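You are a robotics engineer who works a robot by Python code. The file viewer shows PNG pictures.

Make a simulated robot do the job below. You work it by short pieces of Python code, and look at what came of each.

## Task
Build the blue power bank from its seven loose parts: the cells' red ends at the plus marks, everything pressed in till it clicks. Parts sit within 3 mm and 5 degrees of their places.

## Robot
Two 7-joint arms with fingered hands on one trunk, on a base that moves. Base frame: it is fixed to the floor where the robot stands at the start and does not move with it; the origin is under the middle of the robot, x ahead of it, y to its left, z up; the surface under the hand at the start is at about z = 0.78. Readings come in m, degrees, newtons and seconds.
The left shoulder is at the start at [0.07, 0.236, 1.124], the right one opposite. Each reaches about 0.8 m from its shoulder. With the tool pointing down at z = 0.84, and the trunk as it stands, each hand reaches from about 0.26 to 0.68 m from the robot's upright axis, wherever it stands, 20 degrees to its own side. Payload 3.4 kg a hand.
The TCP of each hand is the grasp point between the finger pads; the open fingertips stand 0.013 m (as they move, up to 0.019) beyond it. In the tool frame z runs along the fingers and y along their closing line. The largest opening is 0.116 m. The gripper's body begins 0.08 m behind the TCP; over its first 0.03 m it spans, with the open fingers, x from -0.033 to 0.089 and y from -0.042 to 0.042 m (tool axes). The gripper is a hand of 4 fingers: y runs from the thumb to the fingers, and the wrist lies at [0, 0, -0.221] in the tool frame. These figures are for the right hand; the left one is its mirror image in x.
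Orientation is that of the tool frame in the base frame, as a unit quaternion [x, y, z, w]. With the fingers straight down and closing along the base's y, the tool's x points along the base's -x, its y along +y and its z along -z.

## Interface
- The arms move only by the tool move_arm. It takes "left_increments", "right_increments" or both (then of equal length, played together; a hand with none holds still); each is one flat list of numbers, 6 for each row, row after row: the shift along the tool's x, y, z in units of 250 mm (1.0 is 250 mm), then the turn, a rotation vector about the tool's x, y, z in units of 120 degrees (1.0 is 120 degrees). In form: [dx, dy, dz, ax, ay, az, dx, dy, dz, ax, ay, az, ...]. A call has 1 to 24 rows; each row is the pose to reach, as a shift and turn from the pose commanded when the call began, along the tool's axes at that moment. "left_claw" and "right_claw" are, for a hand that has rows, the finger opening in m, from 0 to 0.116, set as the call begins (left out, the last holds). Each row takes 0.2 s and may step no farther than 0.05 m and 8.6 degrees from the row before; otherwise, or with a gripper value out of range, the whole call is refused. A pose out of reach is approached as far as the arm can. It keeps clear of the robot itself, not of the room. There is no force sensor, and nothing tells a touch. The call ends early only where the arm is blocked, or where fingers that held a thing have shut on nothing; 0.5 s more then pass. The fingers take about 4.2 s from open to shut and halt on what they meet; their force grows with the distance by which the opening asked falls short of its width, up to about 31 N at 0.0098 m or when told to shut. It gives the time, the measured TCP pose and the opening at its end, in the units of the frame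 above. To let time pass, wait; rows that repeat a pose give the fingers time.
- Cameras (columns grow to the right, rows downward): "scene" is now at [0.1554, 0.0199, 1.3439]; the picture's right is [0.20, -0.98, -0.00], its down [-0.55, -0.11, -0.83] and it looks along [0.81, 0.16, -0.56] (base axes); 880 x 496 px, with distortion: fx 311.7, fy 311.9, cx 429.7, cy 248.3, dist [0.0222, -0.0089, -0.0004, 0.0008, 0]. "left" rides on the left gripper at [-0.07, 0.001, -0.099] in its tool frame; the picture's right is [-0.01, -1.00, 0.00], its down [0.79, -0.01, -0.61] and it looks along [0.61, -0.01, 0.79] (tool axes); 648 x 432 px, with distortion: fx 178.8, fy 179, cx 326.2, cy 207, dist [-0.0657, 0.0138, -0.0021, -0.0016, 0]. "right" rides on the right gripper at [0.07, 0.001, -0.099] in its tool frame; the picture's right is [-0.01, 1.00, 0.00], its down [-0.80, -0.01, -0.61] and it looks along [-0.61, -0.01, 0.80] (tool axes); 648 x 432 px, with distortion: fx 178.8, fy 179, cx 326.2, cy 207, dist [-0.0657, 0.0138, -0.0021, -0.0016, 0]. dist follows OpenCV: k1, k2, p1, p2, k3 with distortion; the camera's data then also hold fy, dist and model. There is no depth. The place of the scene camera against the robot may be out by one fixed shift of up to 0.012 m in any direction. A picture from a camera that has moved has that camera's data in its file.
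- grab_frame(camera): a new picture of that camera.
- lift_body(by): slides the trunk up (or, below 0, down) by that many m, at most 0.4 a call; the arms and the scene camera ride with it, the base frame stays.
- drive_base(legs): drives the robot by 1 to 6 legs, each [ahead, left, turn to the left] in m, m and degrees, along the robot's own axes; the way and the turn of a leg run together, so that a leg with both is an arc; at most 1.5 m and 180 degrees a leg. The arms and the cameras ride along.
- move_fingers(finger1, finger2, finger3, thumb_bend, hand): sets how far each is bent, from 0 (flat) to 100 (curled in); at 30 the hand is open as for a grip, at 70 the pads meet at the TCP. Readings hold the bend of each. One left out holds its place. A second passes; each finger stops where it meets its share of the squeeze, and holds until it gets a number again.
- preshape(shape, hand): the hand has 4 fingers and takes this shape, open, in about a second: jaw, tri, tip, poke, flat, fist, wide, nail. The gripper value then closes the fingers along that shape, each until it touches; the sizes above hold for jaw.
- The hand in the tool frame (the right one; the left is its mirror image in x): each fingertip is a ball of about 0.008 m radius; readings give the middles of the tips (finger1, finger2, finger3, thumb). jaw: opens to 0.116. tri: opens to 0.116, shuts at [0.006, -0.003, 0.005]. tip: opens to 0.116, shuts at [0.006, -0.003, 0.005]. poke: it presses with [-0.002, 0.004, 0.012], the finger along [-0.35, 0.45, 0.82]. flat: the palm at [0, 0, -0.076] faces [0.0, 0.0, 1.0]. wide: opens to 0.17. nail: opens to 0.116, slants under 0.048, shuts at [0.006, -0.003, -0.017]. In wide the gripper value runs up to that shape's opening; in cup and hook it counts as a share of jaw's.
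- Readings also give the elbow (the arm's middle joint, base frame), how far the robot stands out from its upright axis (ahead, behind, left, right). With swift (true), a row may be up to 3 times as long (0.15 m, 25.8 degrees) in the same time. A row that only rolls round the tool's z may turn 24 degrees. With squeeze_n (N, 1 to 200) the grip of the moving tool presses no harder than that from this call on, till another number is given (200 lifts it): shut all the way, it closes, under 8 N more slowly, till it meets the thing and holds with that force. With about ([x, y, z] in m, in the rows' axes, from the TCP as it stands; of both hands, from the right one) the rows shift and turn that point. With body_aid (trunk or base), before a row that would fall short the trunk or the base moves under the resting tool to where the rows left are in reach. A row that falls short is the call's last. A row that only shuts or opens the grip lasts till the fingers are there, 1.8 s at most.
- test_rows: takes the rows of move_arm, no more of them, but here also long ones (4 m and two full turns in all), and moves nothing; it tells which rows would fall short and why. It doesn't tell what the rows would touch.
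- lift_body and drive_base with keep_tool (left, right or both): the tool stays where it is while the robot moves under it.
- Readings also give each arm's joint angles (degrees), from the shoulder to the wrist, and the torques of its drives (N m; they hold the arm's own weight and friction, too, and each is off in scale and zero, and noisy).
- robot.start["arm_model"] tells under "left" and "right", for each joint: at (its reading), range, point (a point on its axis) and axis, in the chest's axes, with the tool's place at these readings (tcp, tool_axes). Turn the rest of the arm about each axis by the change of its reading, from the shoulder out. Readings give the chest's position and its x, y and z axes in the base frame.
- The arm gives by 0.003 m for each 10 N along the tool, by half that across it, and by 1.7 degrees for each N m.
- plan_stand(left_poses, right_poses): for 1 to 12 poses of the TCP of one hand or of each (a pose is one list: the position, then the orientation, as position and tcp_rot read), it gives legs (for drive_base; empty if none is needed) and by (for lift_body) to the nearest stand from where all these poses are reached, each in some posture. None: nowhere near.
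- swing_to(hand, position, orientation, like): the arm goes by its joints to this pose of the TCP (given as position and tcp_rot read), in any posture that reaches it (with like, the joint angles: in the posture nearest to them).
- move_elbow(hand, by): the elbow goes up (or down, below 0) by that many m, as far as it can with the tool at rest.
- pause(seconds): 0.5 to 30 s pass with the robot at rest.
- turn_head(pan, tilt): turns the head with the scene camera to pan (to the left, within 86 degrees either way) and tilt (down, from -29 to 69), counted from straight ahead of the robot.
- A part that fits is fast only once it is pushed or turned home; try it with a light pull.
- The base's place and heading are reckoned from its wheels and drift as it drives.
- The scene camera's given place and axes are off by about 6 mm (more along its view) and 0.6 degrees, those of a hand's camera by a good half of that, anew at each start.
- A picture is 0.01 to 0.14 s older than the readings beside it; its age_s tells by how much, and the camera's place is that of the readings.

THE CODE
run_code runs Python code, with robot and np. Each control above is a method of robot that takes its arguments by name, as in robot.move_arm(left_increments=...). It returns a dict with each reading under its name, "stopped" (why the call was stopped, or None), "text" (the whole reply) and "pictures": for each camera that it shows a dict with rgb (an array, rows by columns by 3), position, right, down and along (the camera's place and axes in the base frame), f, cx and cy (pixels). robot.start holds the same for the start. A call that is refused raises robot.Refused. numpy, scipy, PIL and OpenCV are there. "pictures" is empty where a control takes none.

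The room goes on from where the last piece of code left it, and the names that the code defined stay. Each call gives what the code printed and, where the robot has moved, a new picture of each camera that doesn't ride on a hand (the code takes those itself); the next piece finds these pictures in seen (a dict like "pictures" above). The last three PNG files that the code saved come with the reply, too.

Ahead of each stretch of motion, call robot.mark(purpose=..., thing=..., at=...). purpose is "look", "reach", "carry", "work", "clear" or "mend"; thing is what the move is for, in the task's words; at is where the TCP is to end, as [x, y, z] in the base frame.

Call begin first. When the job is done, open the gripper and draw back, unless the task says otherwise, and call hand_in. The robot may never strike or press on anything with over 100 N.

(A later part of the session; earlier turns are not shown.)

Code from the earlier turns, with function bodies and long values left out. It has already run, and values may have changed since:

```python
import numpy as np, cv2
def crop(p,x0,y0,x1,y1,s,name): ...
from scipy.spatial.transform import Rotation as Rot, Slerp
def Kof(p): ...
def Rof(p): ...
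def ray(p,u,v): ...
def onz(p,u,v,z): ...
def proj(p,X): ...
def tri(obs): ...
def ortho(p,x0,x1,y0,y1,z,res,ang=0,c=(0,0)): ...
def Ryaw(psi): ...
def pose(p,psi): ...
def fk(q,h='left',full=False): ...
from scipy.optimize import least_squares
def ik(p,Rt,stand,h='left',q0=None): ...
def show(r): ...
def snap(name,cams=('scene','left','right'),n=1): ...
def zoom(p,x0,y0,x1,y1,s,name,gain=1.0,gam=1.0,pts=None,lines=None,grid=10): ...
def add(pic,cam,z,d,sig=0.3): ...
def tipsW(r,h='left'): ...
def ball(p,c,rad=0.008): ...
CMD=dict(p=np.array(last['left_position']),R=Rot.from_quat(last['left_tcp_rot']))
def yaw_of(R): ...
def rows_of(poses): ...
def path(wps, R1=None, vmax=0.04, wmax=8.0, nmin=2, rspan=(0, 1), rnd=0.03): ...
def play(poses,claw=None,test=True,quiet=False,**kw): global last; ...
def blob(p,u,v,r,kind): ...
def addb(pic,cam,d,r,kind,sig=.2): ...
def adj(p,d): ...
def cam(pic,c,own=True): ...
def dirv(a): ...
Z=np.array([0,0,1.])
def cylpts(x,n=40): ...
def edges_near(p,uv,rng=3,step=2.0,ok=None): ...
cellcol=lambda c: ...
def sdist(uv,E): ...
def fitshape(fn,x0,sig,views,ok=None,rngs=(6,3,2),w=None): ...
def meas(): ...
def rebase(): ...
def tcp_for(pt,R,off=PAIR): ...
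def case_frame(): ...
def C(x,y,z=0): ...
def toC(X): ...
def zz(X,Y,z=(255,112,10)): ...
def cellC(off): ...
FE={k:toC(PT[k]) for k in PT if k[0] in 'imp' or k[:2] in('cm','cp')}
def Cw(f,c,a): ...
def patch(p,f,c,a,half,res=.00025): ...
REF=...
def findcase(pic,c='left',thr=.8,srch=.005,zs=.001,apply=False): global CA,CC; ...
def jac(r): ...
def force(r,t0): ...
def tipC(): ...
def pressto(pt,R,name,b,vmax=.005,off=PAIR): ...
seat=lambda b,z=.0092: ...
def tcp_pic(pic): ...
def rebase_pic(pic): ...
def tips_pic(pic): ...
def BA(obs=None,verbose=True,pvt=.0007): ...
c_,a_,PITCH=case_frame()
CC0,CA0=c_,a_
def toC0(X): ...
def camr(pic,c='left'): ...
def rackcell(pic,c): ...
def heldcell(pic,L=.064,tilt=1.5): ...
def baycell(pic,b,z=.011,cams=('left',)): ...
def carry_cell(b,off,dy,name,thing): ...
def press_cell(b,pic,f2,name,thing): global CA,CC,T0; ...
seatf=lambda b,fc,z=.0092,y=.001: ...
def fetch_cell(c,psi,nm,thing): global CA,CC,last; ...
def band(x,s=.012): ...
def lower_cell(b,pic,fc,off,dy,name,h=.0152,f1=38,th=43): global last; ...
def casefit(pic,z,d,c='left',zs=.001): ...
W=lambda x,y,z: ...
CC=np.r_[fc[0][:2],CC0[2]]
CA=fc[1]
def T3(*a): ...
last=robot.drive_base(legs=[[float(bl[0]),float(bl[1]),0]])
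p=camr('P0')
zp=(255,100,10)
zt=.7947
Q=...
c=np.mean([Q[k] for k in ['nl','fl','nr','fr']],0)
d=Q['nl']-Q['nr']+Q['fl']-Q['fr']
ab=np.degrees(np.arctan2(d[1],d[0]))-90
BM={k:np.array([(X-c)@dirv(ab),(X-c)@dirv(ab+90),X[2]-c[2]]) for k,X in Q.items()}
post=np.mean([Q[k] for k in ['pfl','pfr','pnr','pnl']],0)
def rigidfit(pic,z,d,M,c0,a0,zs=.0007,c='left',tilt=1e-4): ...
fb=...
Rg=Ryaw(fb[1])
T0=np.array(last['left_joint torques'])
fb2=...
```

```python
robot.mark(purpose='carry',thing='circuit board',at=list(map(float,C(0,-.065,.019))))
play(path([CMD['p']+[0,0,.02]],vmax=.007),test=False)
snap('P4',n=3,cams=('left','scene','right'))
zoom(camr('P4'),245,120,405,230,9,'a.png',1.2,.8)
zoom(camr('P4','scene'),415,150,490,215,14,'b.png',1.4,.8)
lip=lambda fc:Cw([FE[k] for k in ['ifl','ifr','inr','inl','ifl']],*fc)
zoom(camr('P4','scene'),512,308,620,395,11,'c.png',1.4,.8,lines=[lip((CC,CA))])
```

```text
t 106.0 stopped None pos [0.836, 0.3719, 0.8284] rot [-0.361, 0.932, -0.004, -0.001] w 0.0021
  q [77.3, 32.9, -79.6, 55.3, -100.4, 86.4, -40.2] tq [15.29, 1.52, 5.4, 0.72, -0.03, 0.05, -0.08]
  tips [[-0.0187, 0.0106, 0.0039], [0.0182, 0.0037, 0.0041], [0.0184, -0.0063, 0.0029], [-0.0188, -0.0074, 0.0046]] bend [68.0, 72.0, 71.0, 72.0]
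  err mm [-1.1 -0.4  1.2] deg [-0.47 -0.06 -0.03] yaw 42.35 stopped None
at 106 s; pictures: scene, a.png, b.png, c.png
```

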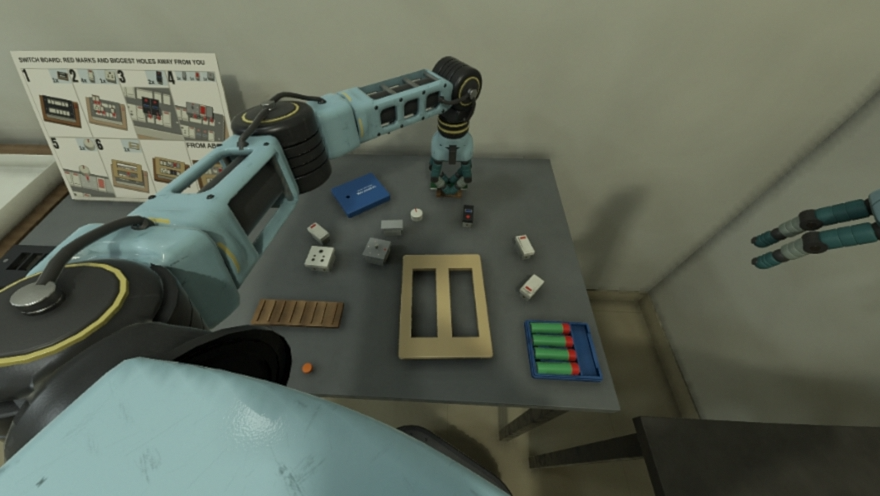

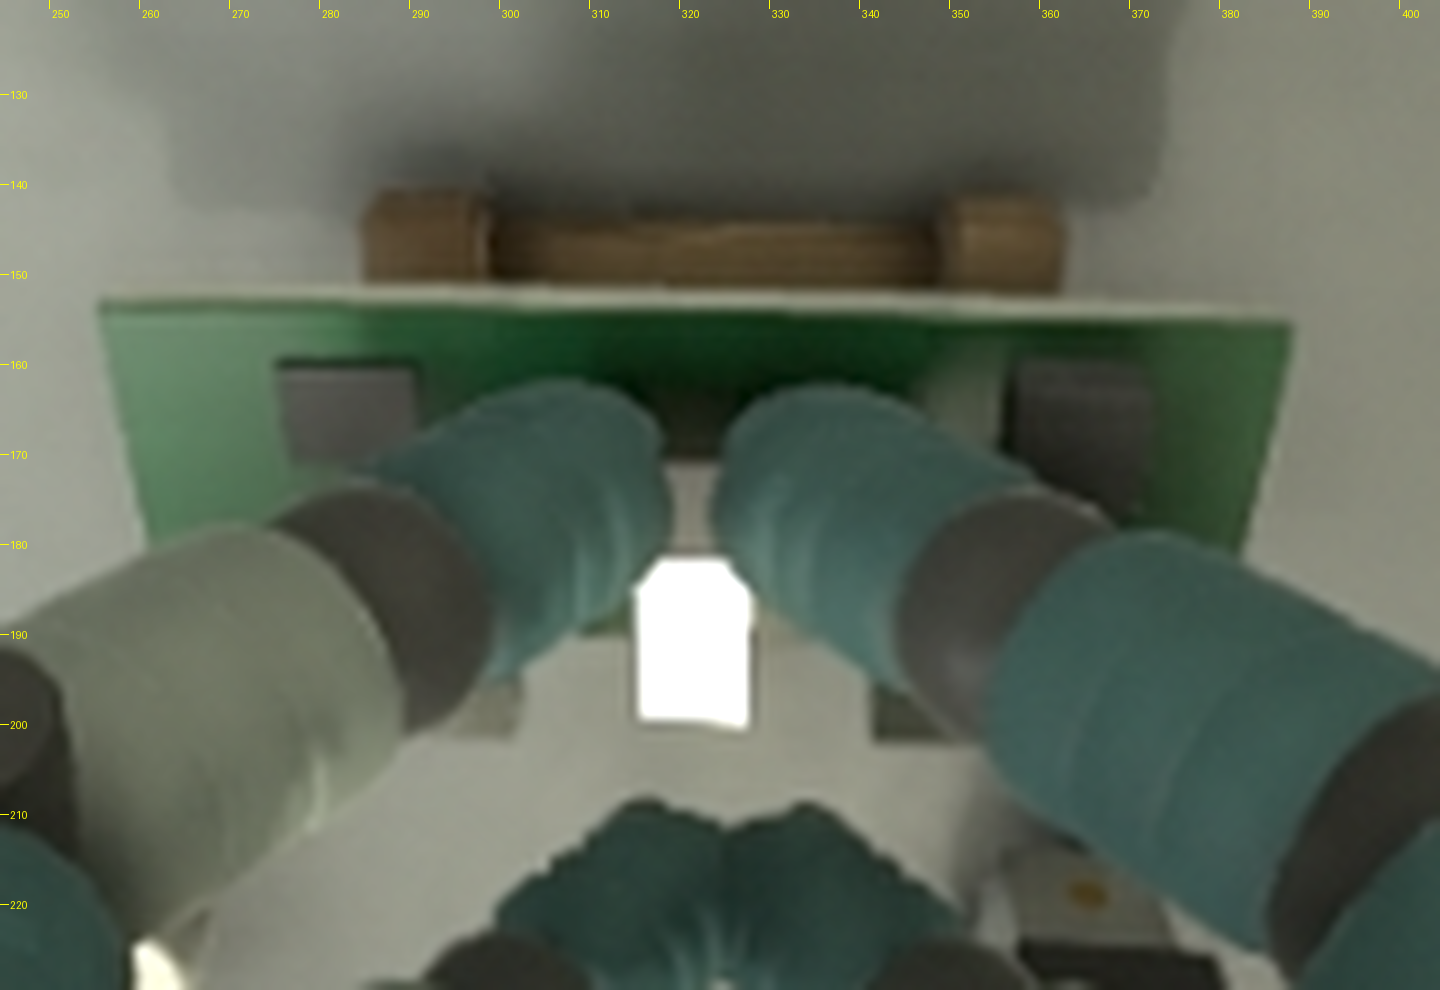

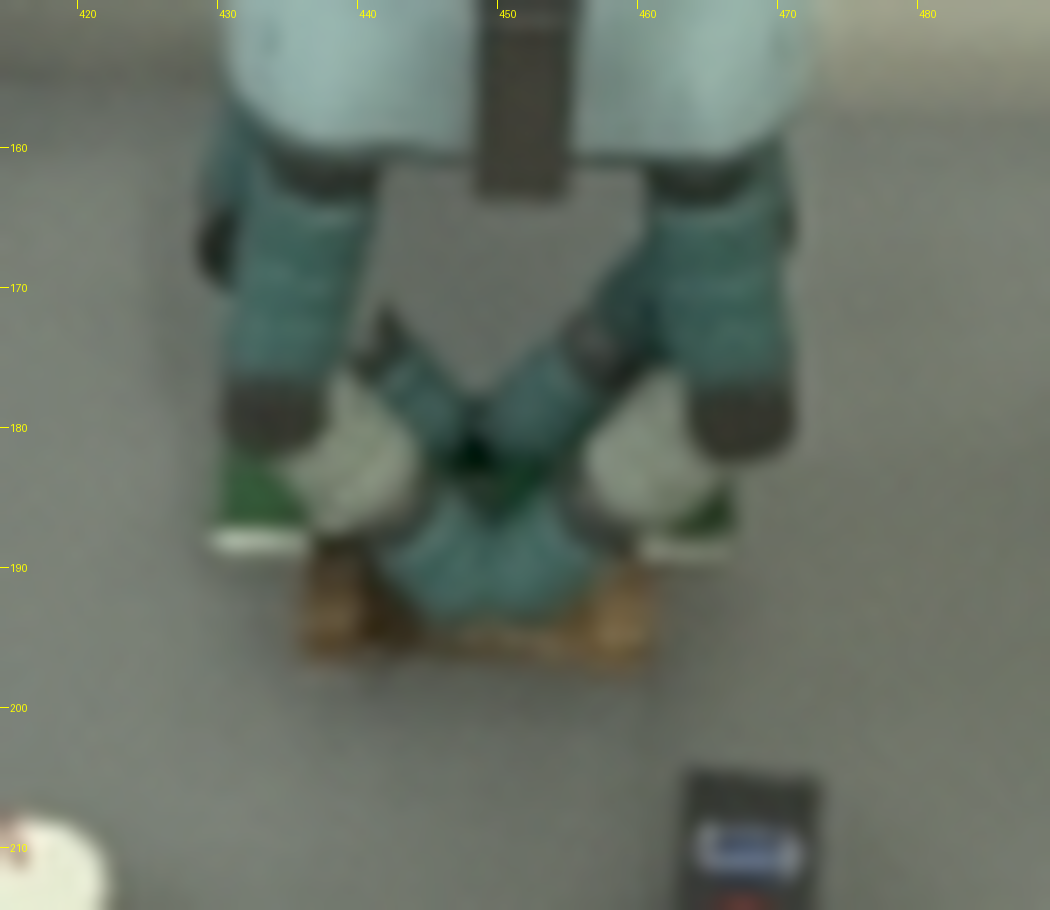

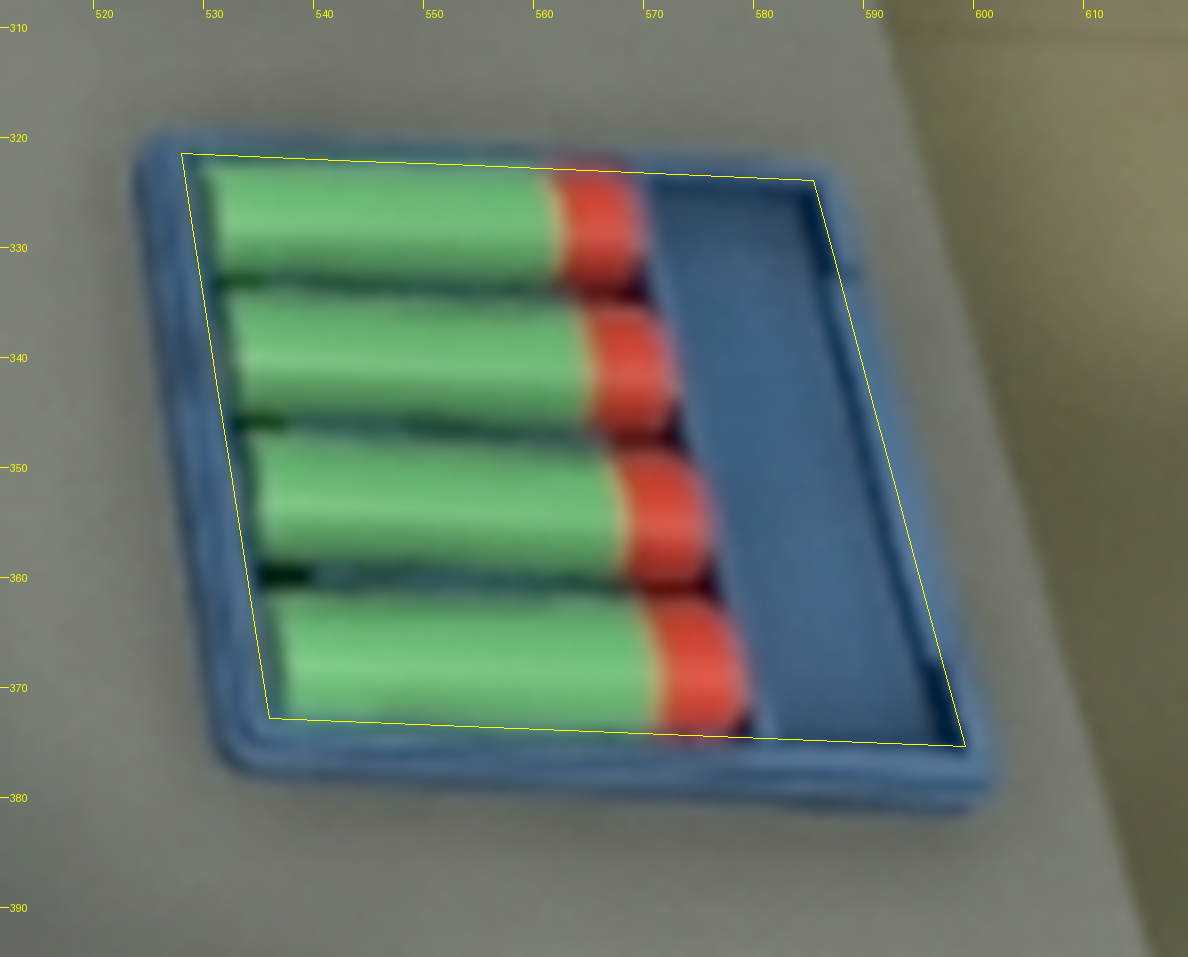

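```python
fb4=rigidfit('P4',(245,120,9),dict(fl=(96,311),fr=(1297,329),chip=(348,415),uCn=(693,725)),BM,fb2[0]+[0,0,.020],fb2[1],zs=.002)
tp,tR=tcp_pic('P4'); boff=tR.inv().apply(fb4[0]-tp); bdy=fb4[1]-yaw_of(tR); print(boff,bdy,np.degrees((tR*Ryaw(yaw_of(tR)).inv()).as_rotvec()))
Rp=Ryaw(CA+90-bdy); g=tcp_for(C(0,-.0502,.034),Rp,boff)
rebase_pic('P4'); play(path([CMD['p']+[0,0,.05],g+[0,0,.05],g],Rp,vmax=.035,rspan=(.06,.9),rnd=.035))
snap('P5',n=4)
zoom(camr('P5'),0,0,648,432,2,'a.png',1.1,.9,grid=50)
zoom(camr('P5'),235,10,415,215,6,'b.png',1.3,.75,lines=[lip((CC,CA))])
zoom(camr('P5','right'),430,0,648,160,6,'c.png',1.4,.8)
```

```text
fit [-0.9   0.82 -0.63  0.21 -0.   -0.  ] res [-0.3 -0.  -0.2  0.1  0.1 -0.2  0.5  0.1]
[-0.0143  0.0019  0.0137] -0.1313527407727264 [-0.4019 -0.1074  0.0006]
test: 16 every row is in reach
left fingertips at the last pose, as now bent (base frame): [[0.716, -0.032, 0.824], [0.747, -0.055, 0.824], [0.754, -0.048, 0.825], [0.729, -0.019, 0.824]]
t 109.8 stopped None pos [0.7366, -0.0398, 0.8281] rot [0.914, -0.405, 0.0, -0.002] w 0.0021
  q [71.9, -2.6, -83.7, 80.1, -109.4, 93.7, 109.0] tq [11.98, -1.45, 6.14, 2.04, -0.01, 0.03, -0.09]
  tips [[-0.0187, 0.0106, 0.0039], [0.0182, 0.0037, 0.0041], [0.0184, -0.0063, 0.0029], [-0.0188, -0.0074, 0.0046]] bend [69.0, 72.0, 71.0, 72.0]
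  err mm [-0.1  0.  -2.9] deg [ 0.21 -0.09 -0.13] yaw 132.2 stopped None
at 110 s; pictures: scene, a.png, b.png, c.png
```

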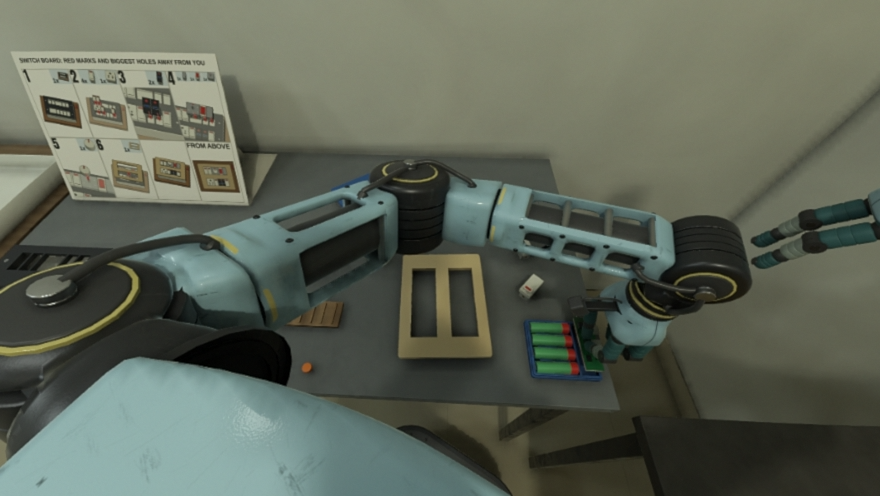

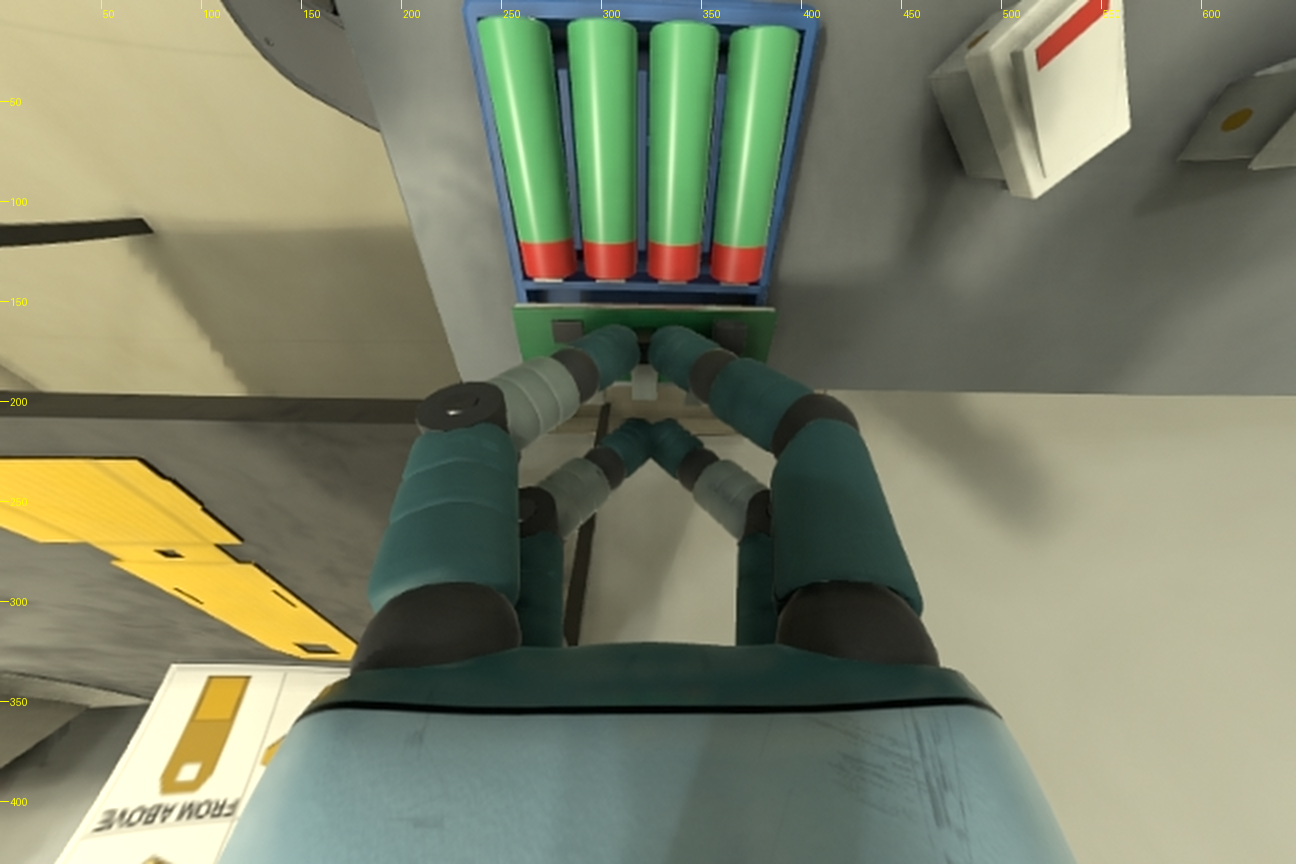

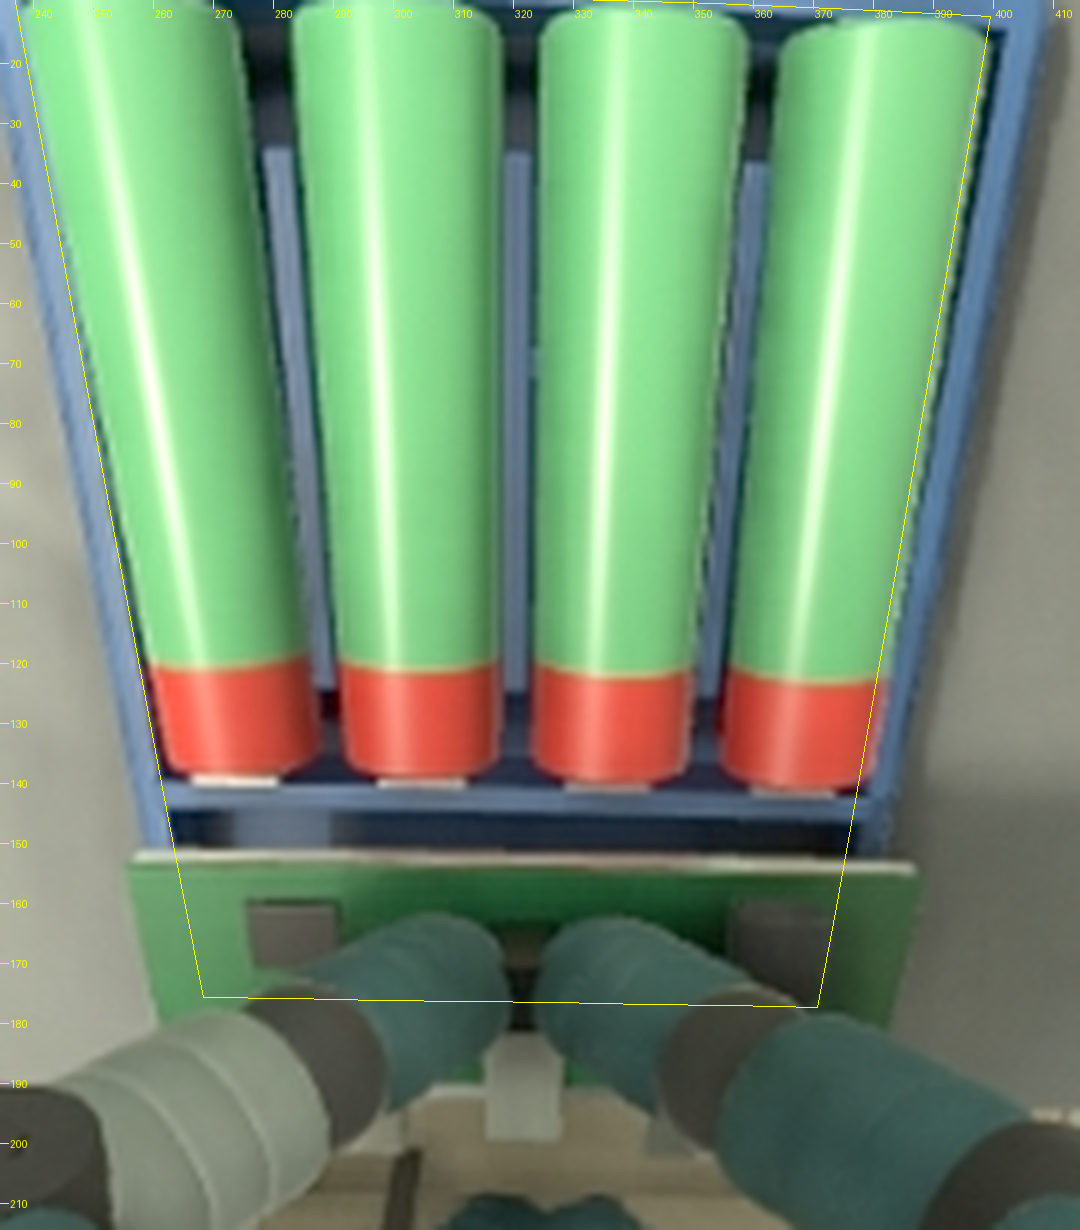

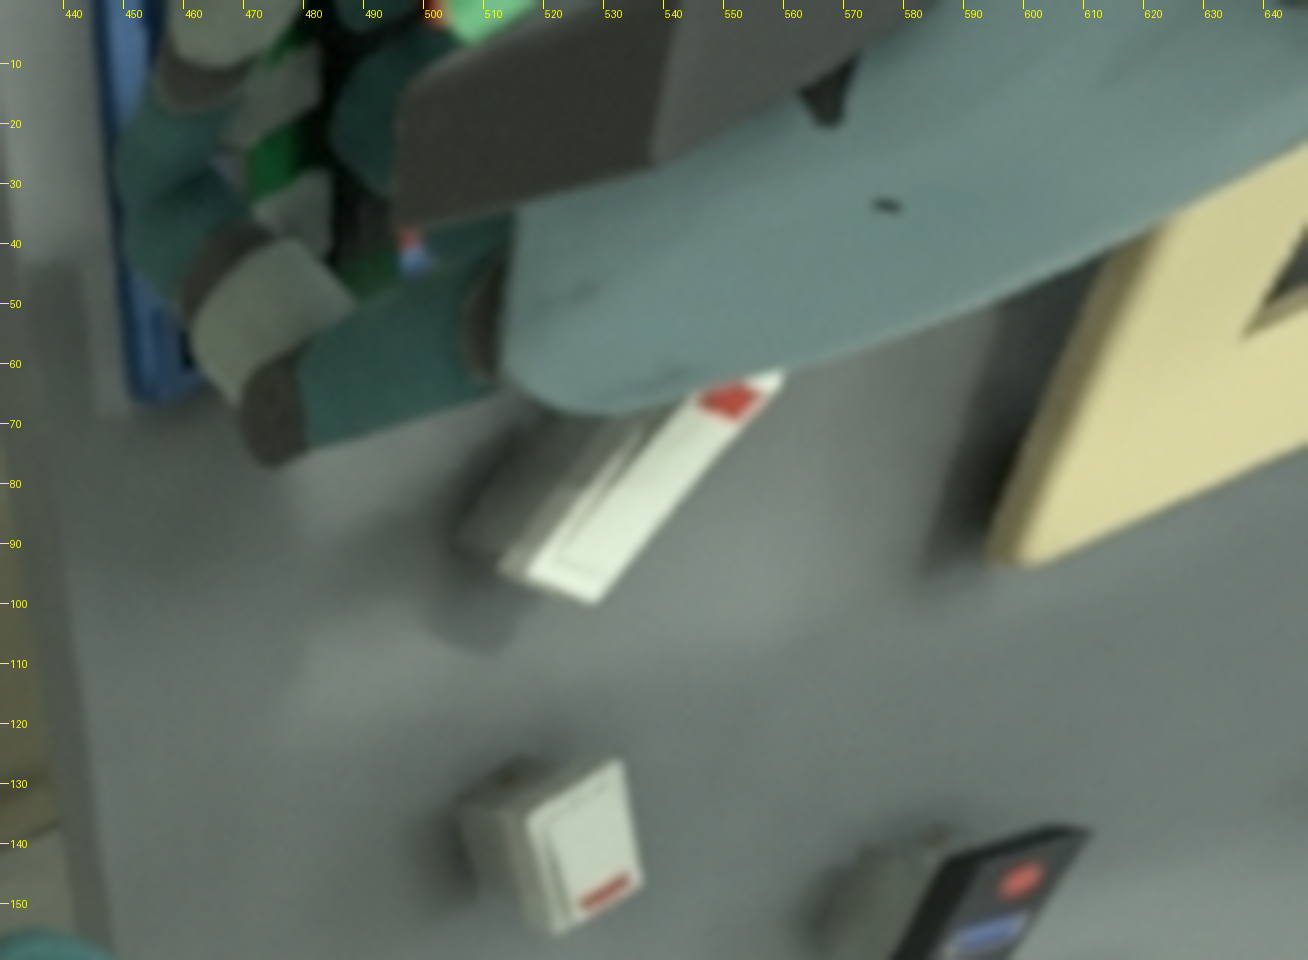

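```python
FM=dict(FE)
for b in (1,2,3,4): FM['cp%d'%b]=np.array([(2.5-b)*PITCH,-.0329,.0123])
FM['ifl']=np.array([.043,.0345,.0093]);FM['inl']=np.array([-.043,.0345,.0093]);FM['ifr']=np.array([.043,-.0642,.0093]);FM['inr']=np.array([-.043,-.0642,.0093])
z5=(235,10,6)
fc5=rigidfit('P5',z5,dict(cp4=(234,781),cp3=(421,785),cp2=(607,789),cp1=(793,793),ifl=(1006,31)),FM,CC,CA,zs=.001)
def inF(X,f): d=np.array(X)-f[0]; return np.round(np.stack([d@dirv(f[1]),d@dirv(f[1]+90),d[...,2]],-1)*1000,1)
p=camr('P5')
for X,Y in [(170,809),(872,822),(500,788)]: print(inF(onz(p,*zz(X,Y,z5),fc5[0][2]+.0123),fc5))
# divider and bay from the earlier view across the case
fe=findcase('E5'); pe=camr('E5')
for n,(X,Y,h) in dict(divR_far=(940,88,.0123),divL_far=(912,86,.0123),divR_near=(790,850,.0123),ifr=(1207,112,.0093),inr=(955,897,.0093),floor_fr=(1150,138,0),floor_nr=(936,866,0),notchbot=(1125,297,.005),notchtop=(1147,297,.0093),notchout=(1172,300,.005)).items(): print(n,inF(onz(pe,*zz(X,Y,(220,0,5)),fe[0][2]+h),fe))
tp,tR=tcp_pic('P5'); print('board',inF(tp+tR.apply(boff),fc5),yaw_of(tR)+bdy-90-fc5[1],np.degrees((tR*Ryaw(yaw_of(tR)).inv()).as_rotvec()))
bay=lambda f:[Cw([[.043,.0345,.0093],[.043,-.0642,.0093],[-.043,-.0642,.0093],[-.043,.0345,.0093],[.043,.0345,.0093]],*f),Cw([[.043,-.0362,.0123],[-.043,-.0362,.0123]],*f)]
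zoom(p,245,115,405,205,9,'a.png',1.3,.75,lines=bay(fc5))
zoom(p,222,0,422,50,7,'b.png',1.3,.75,lines=bay(fc5))
```

```text
fit [ 1.03  0.19  0.92 -0.65  0.   -0.  ] res [ 0.  -0.   0.  -0.2  0.2 -0.1 -0.1  0.2 -0.1 -0. ]
[-41.6 -36.4  12.3]
[ 43.7 -35.9  12.3]
[ -1.8 -33.2  12.3]
case E5 left vs now [ 0.   0.  -0.1] yaw 42.19 n 40 inl 32
divR_far [ 42.7 -36.3  12.3]
divL_far [ 42.7 -33.6  12.3]
divR_near [-35.2 -36.   12.3]
ifr [ 43.  -64.3   9.3]
inr [-43.5 -63.9   9.3]
floor_fr [ 42.7 -64.3   0. ]
floor_nr [-42.8 -64.3   0. ]
notchbot [ 28.9 -64.1   5. ]
notchtop [ 28.6 -64.2   9.3]
notchout [ 29.  -69.6   5. ]
board [  1.8 -49.3  31.1] 0.35888017122278626 [ 0.3136 -0.1109 -0.0004]
at 110 s; pictures: a.png, b.png
```

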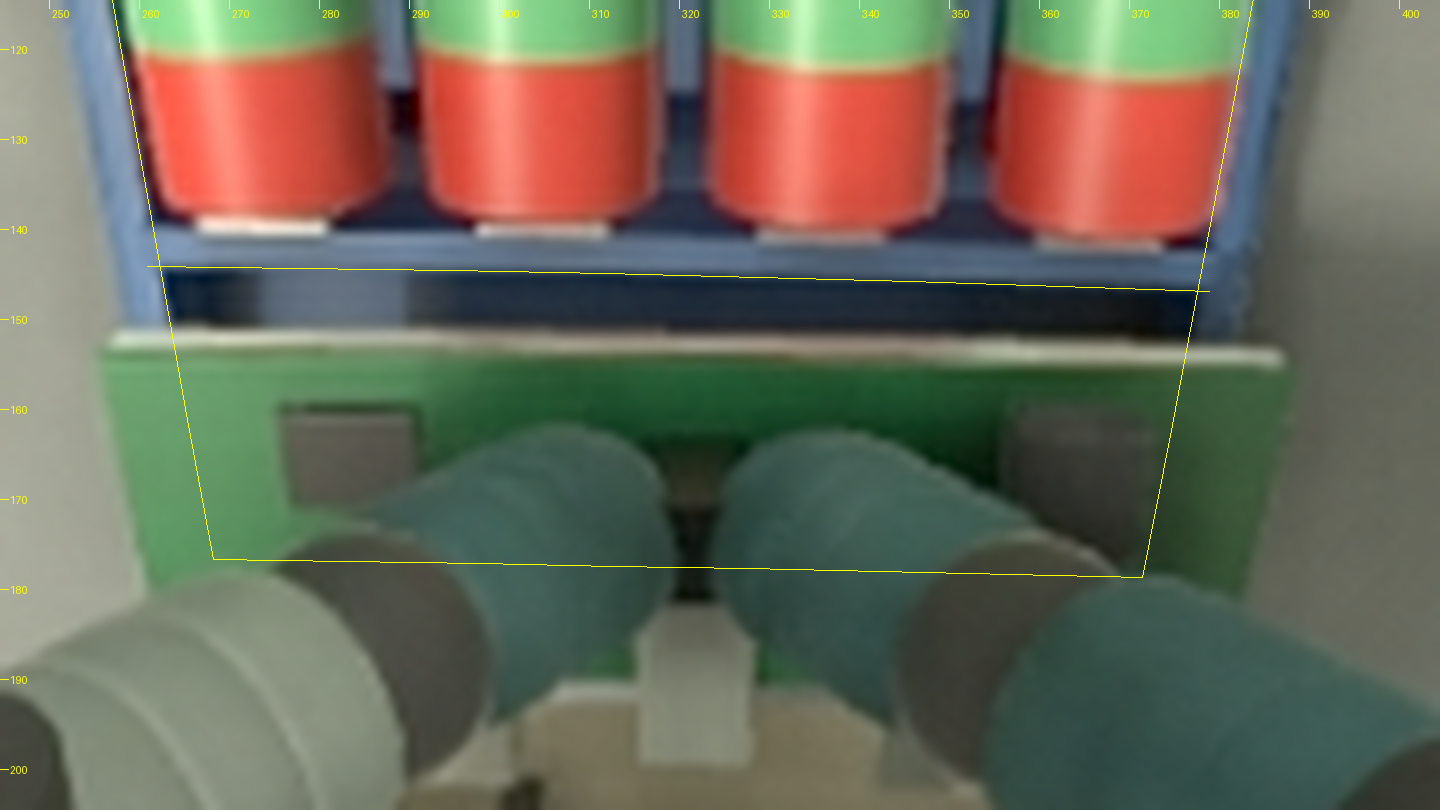

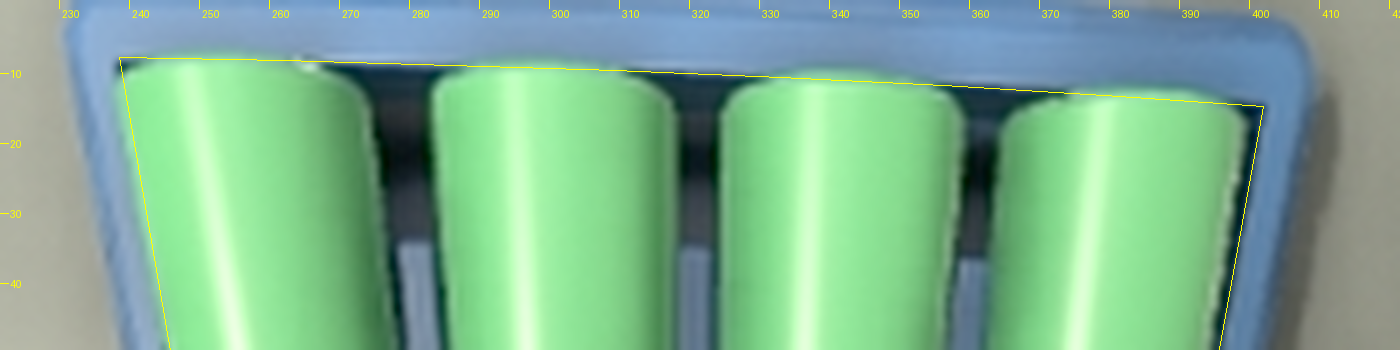

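```python
def rel_move(pic,fcase,pt,yaw,off,vmax=.006):
    # small relative move; the hand's slight lean is kept as it is
    tp,tR=tcp_pic(pic); rebase_pic(pic); R1=Rot.from_euler('z',yaw-yaw_of(tR),degrees=True)*tR
    play(path([tcp_for(Cw(pt,*fcase)[0],R1,off)],R1,vmax=vmax),test=False,quiet=True)
FE.update({k:FM[k] for k in ['cp2']})
REF2=[('P5',*fc5,['cp1','cp2','cp3','cp4','ifl','div_f','div_n','red1','red2','red3','end1','end2','end3'])]
REF1=REF['left']; REF['left']=REF2; CC=np.r_[fc5[0][:2],CC0[2]];CA=fc5[1]
def boardrel(pic):
    f=findcase(pic,thr=.75); tp,tR=tcp_pic(pic); print('board',inF(tp+tR.apply(boff),f),round(yaw_of(tR)+bdy-90-f[1],2)); return f
rel_move('P5',fc5,[0,-.0502,.018],fc5[1]+90-bdy,boff)
T0=np.array(last['left_joint torques'])
snap('P6',n=3,cams=('left','scene')); fc6=boardrel('P6')
zoom(camr('P6'),245,115,405,205,9,'a.png',1.3,.75,lines=bay(fc6))
zoom(camr('P6','scene'),545,305,635,395,11,'b.png',1.5,.75)
```

```text
err mm [-1.   0.8  0.6] deg [-0.1   0.02  0.53] yaw 132.2 stopped None
case P6 left vs now [-0.1  0.   1.4] yaw 41.45 n 7 inl 6
board [  0.2 -49.1  17.7] 0.57
at 112 s; pictures: scene, a.png, b.png
```

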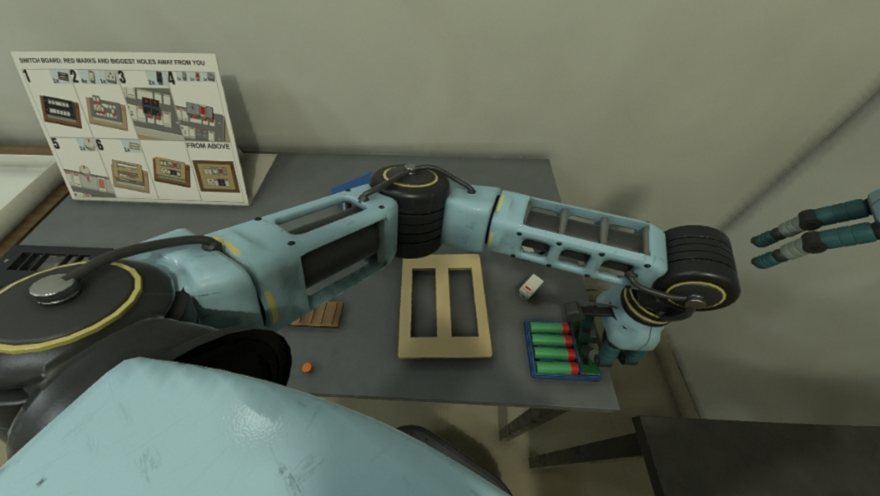

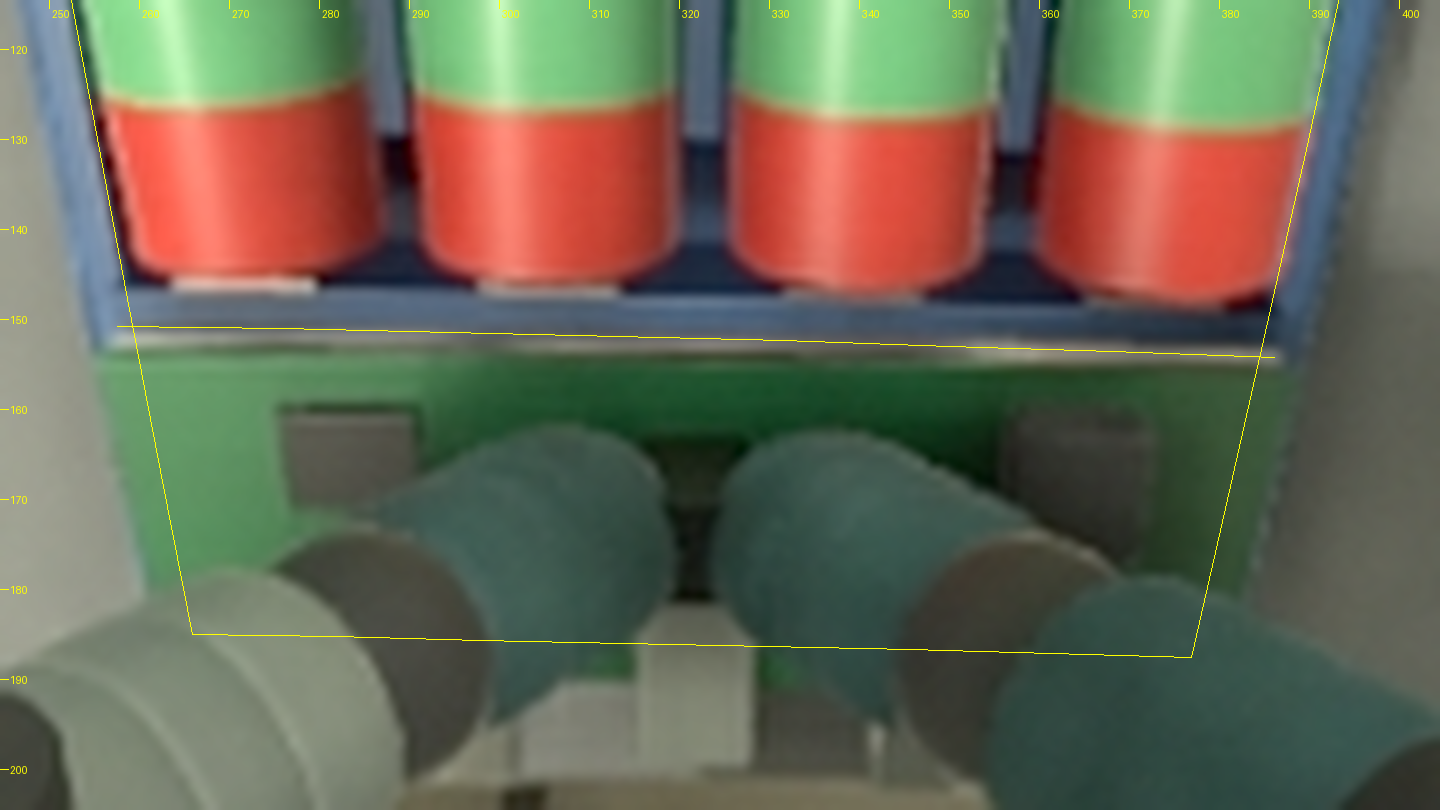

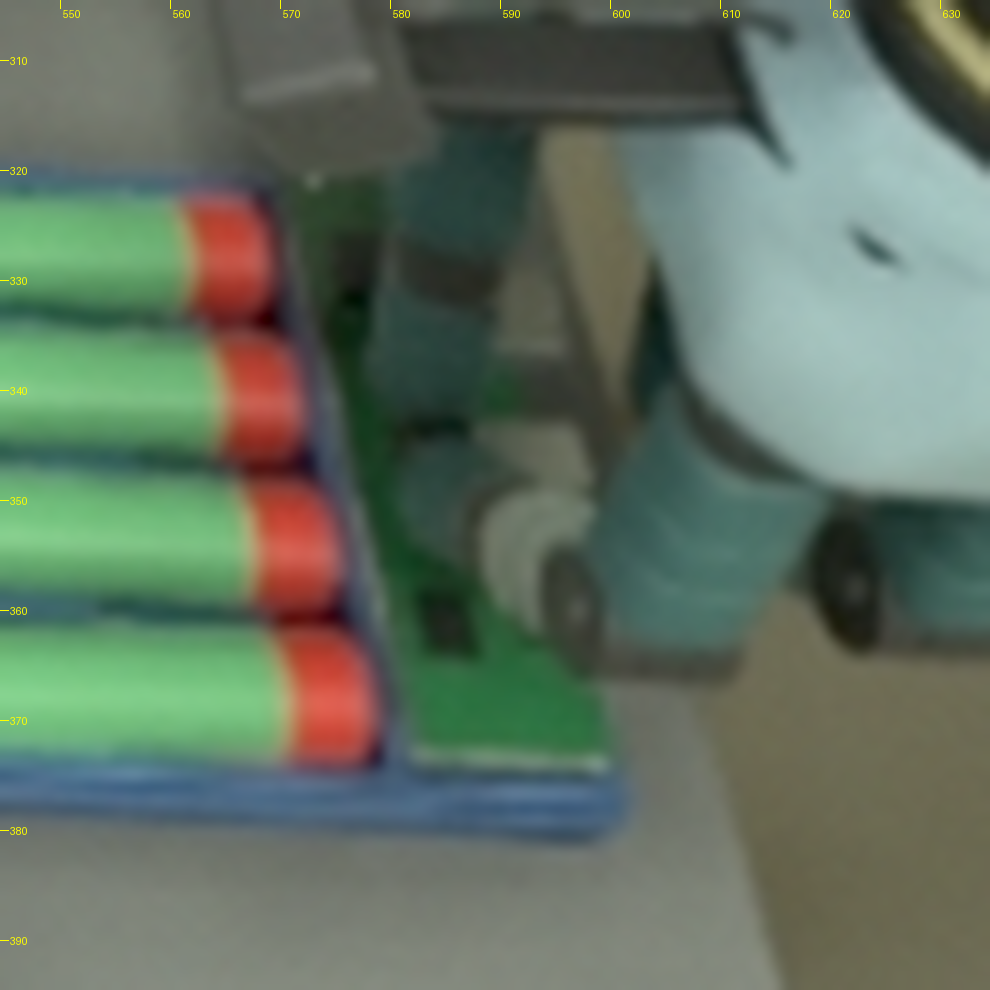

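```python
tp,tR=tcp_pic('P6'); rebase_pic('P6'); R1=Rot.from_euler('z',-.35,degrees=True)*tR
play(path([tcp_for(Cw([0,-.0502,.0165],*fc6)[0],R1,boff),tcp_for(Cw([0,-.0502,.0105],*fc6)[0],R1,boff)],R1,vmax=.0025,rspan=(0,.3),rnd=.001),test=False,quiet=True)
print(force(last,T0))
snap('P7',n=3,cams=('left','scene')); fc7=boardrel('P7')
zoom(camr('P7'),245,115,405,205,9,'a.png',1.3,.75,lines=bay(fc7))
zoom(camr('P7','scene'),545,305,635,395,11,'b.png',1.5,.75)
```

```text
err mm [ 0.1 -1.  -0.3] deg [ 0.02  0.09 -0.12] yaw 131.69 stopped None
(array([0.1, 0.4, 1.2]), 1.0)
case P7 left vs now [-0.6  0.1  0.8] yaw 41.63 n 9 inl 9
board [ -0.  -50.1  10.3] -0.13
at 113 s; pictures: scene, a.png, b.png
```

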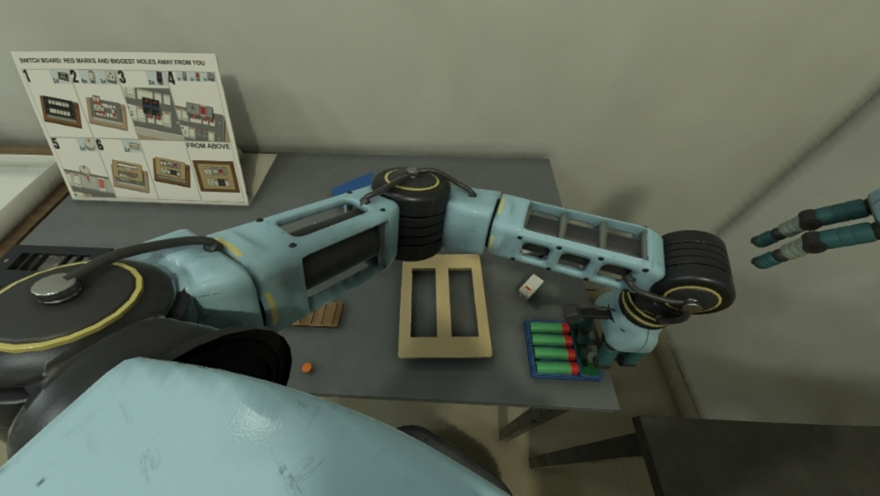

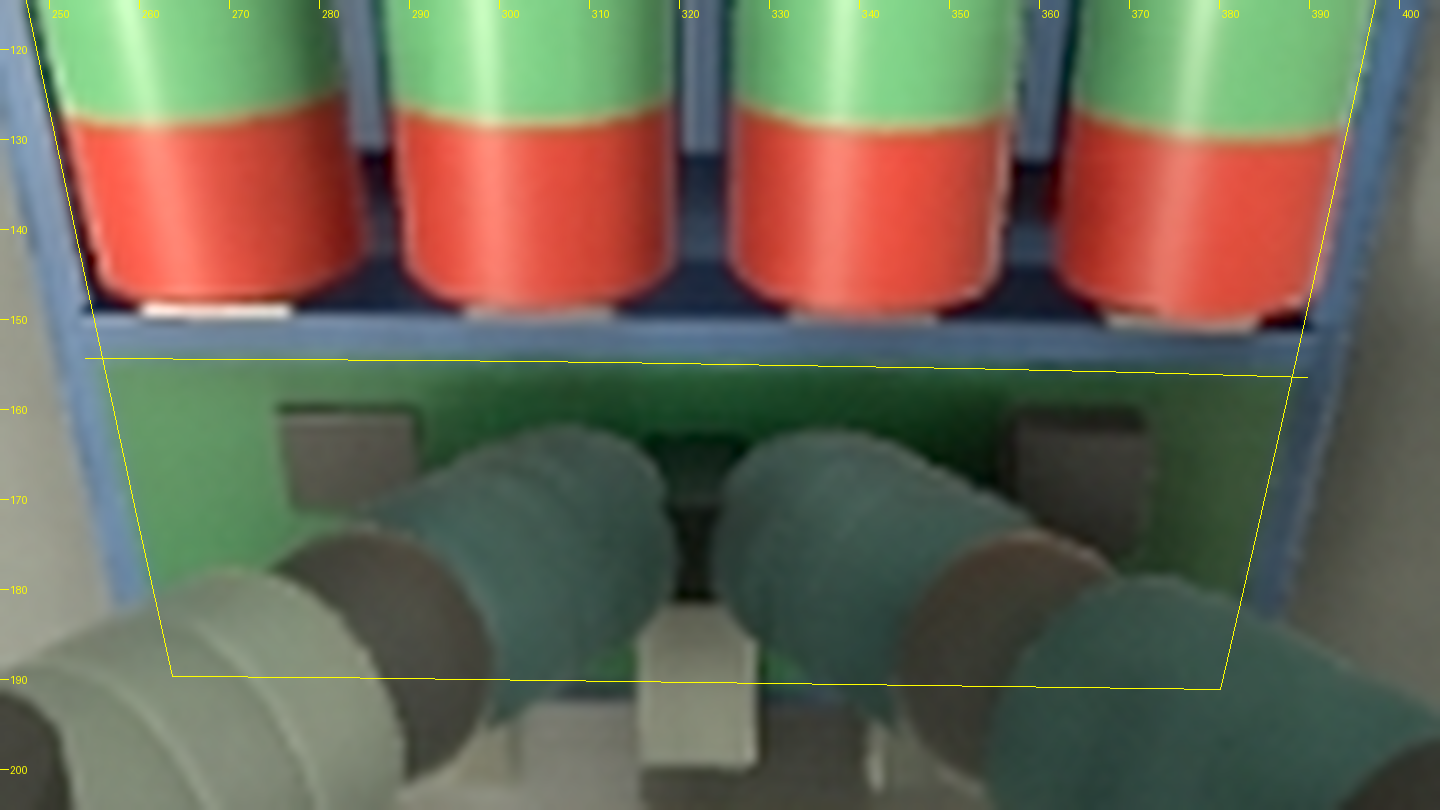

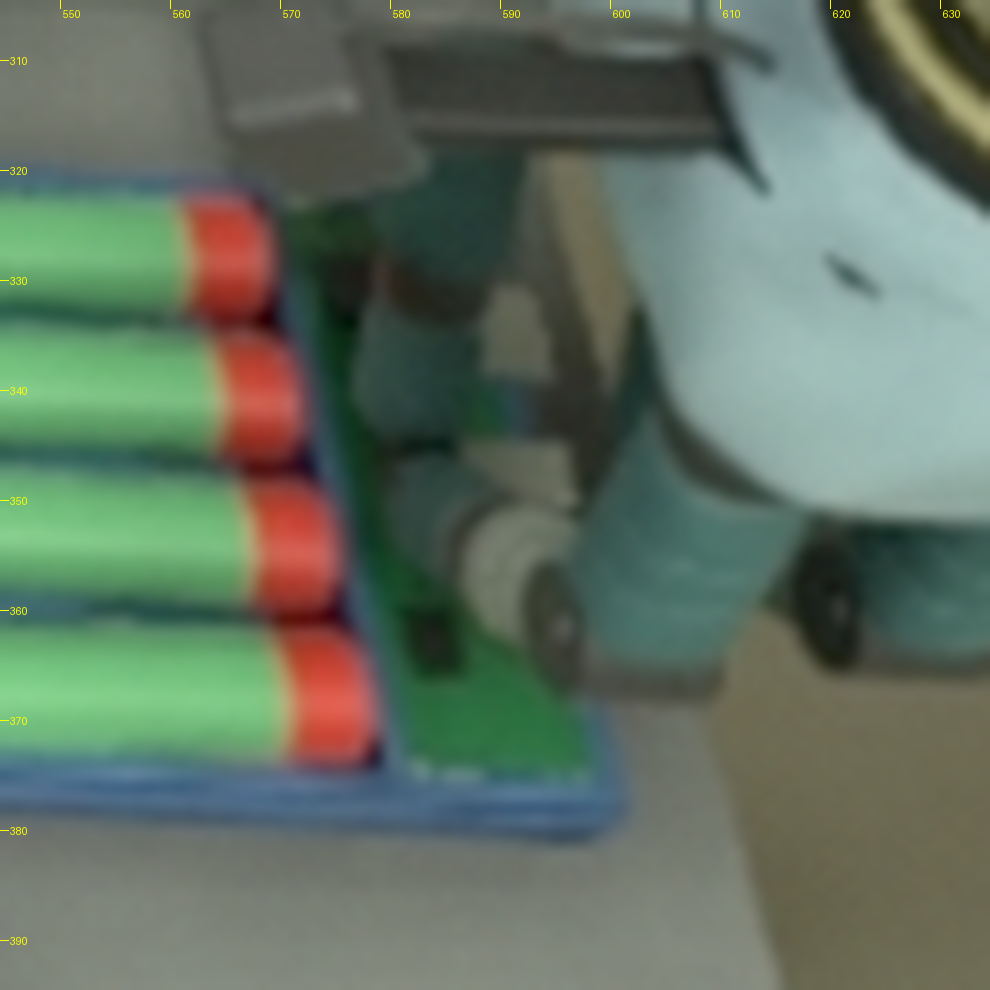

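```python
robot.mark(purpose='work',thing='circuit board',at=list(map(float,CMD['p']-[0,0,.006])))
def step(dz,name,side=(0,0,0),vmax=.003):
    play(path([CMD['p']+[0,0,dz]+np.array(side)],vmax=vmax),test=False,quiet=True)
    F=force(last,T0); print('F',F,last['left_fingertips']); snap(name,n=2,cams=('left','scene')); return F[1]
F=step(-.009,'P8'); fc8=boardrel('P8')
zoom(camr('P8'),245,115,405,205,8,'a.png',1.3,.75,lines=bay(fc8))
if F<16:
    F=step(-.005,'P9'); fc9=boardrel('P9')
    zoom(camr('P9'),245,115,405,205,8,'b.png',1.3,.75,lines=bay(fc9))
    zoom(camr('P9','scene'),545,305,635,395,11,'c.png',1.5,.75)
```

```text
err mm [ 0.1 -0.5  0.8] deg [ 0.02  0.09 -0.12] yaw 131.69 stopped None
F (array([0.9, 1.2, 6.1]), 5.6) [[-0.0188, 0.0099, 0.0039], [0.0182, 0.0037, 0.0041], [0.0184, -0.0063, 0.0029], [-0.0188, -0.0074, 0.0046]]
case P8 left vs now [-0.7  0.3  1.9] yaw 41.78 n 9 inl 9
board [  0.1 -50.3   3.5] -0.27
  err mm [ 0.  -0.4  5.6] deg [ 0.07  0.2  -0.12] yaw 131.69 stopped None
F (array([ 1.7, -0.5, 16.6]), 17.4) [[-0.0188, 0.0099, 0.0039], [0.0182, 0.0037, 0.0041], [0.0184, -0.0063, 0.0029], [-0.0188, -0.0074, 0.0046]]
case P9 left vs now [-0.5  0.6  2.4] yaw 41.6 n 9 inl 9
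board [  0.1 -50.3   2.8] -0.11
at 115 s; pictures: scene, a.png, b.png, c.png
```

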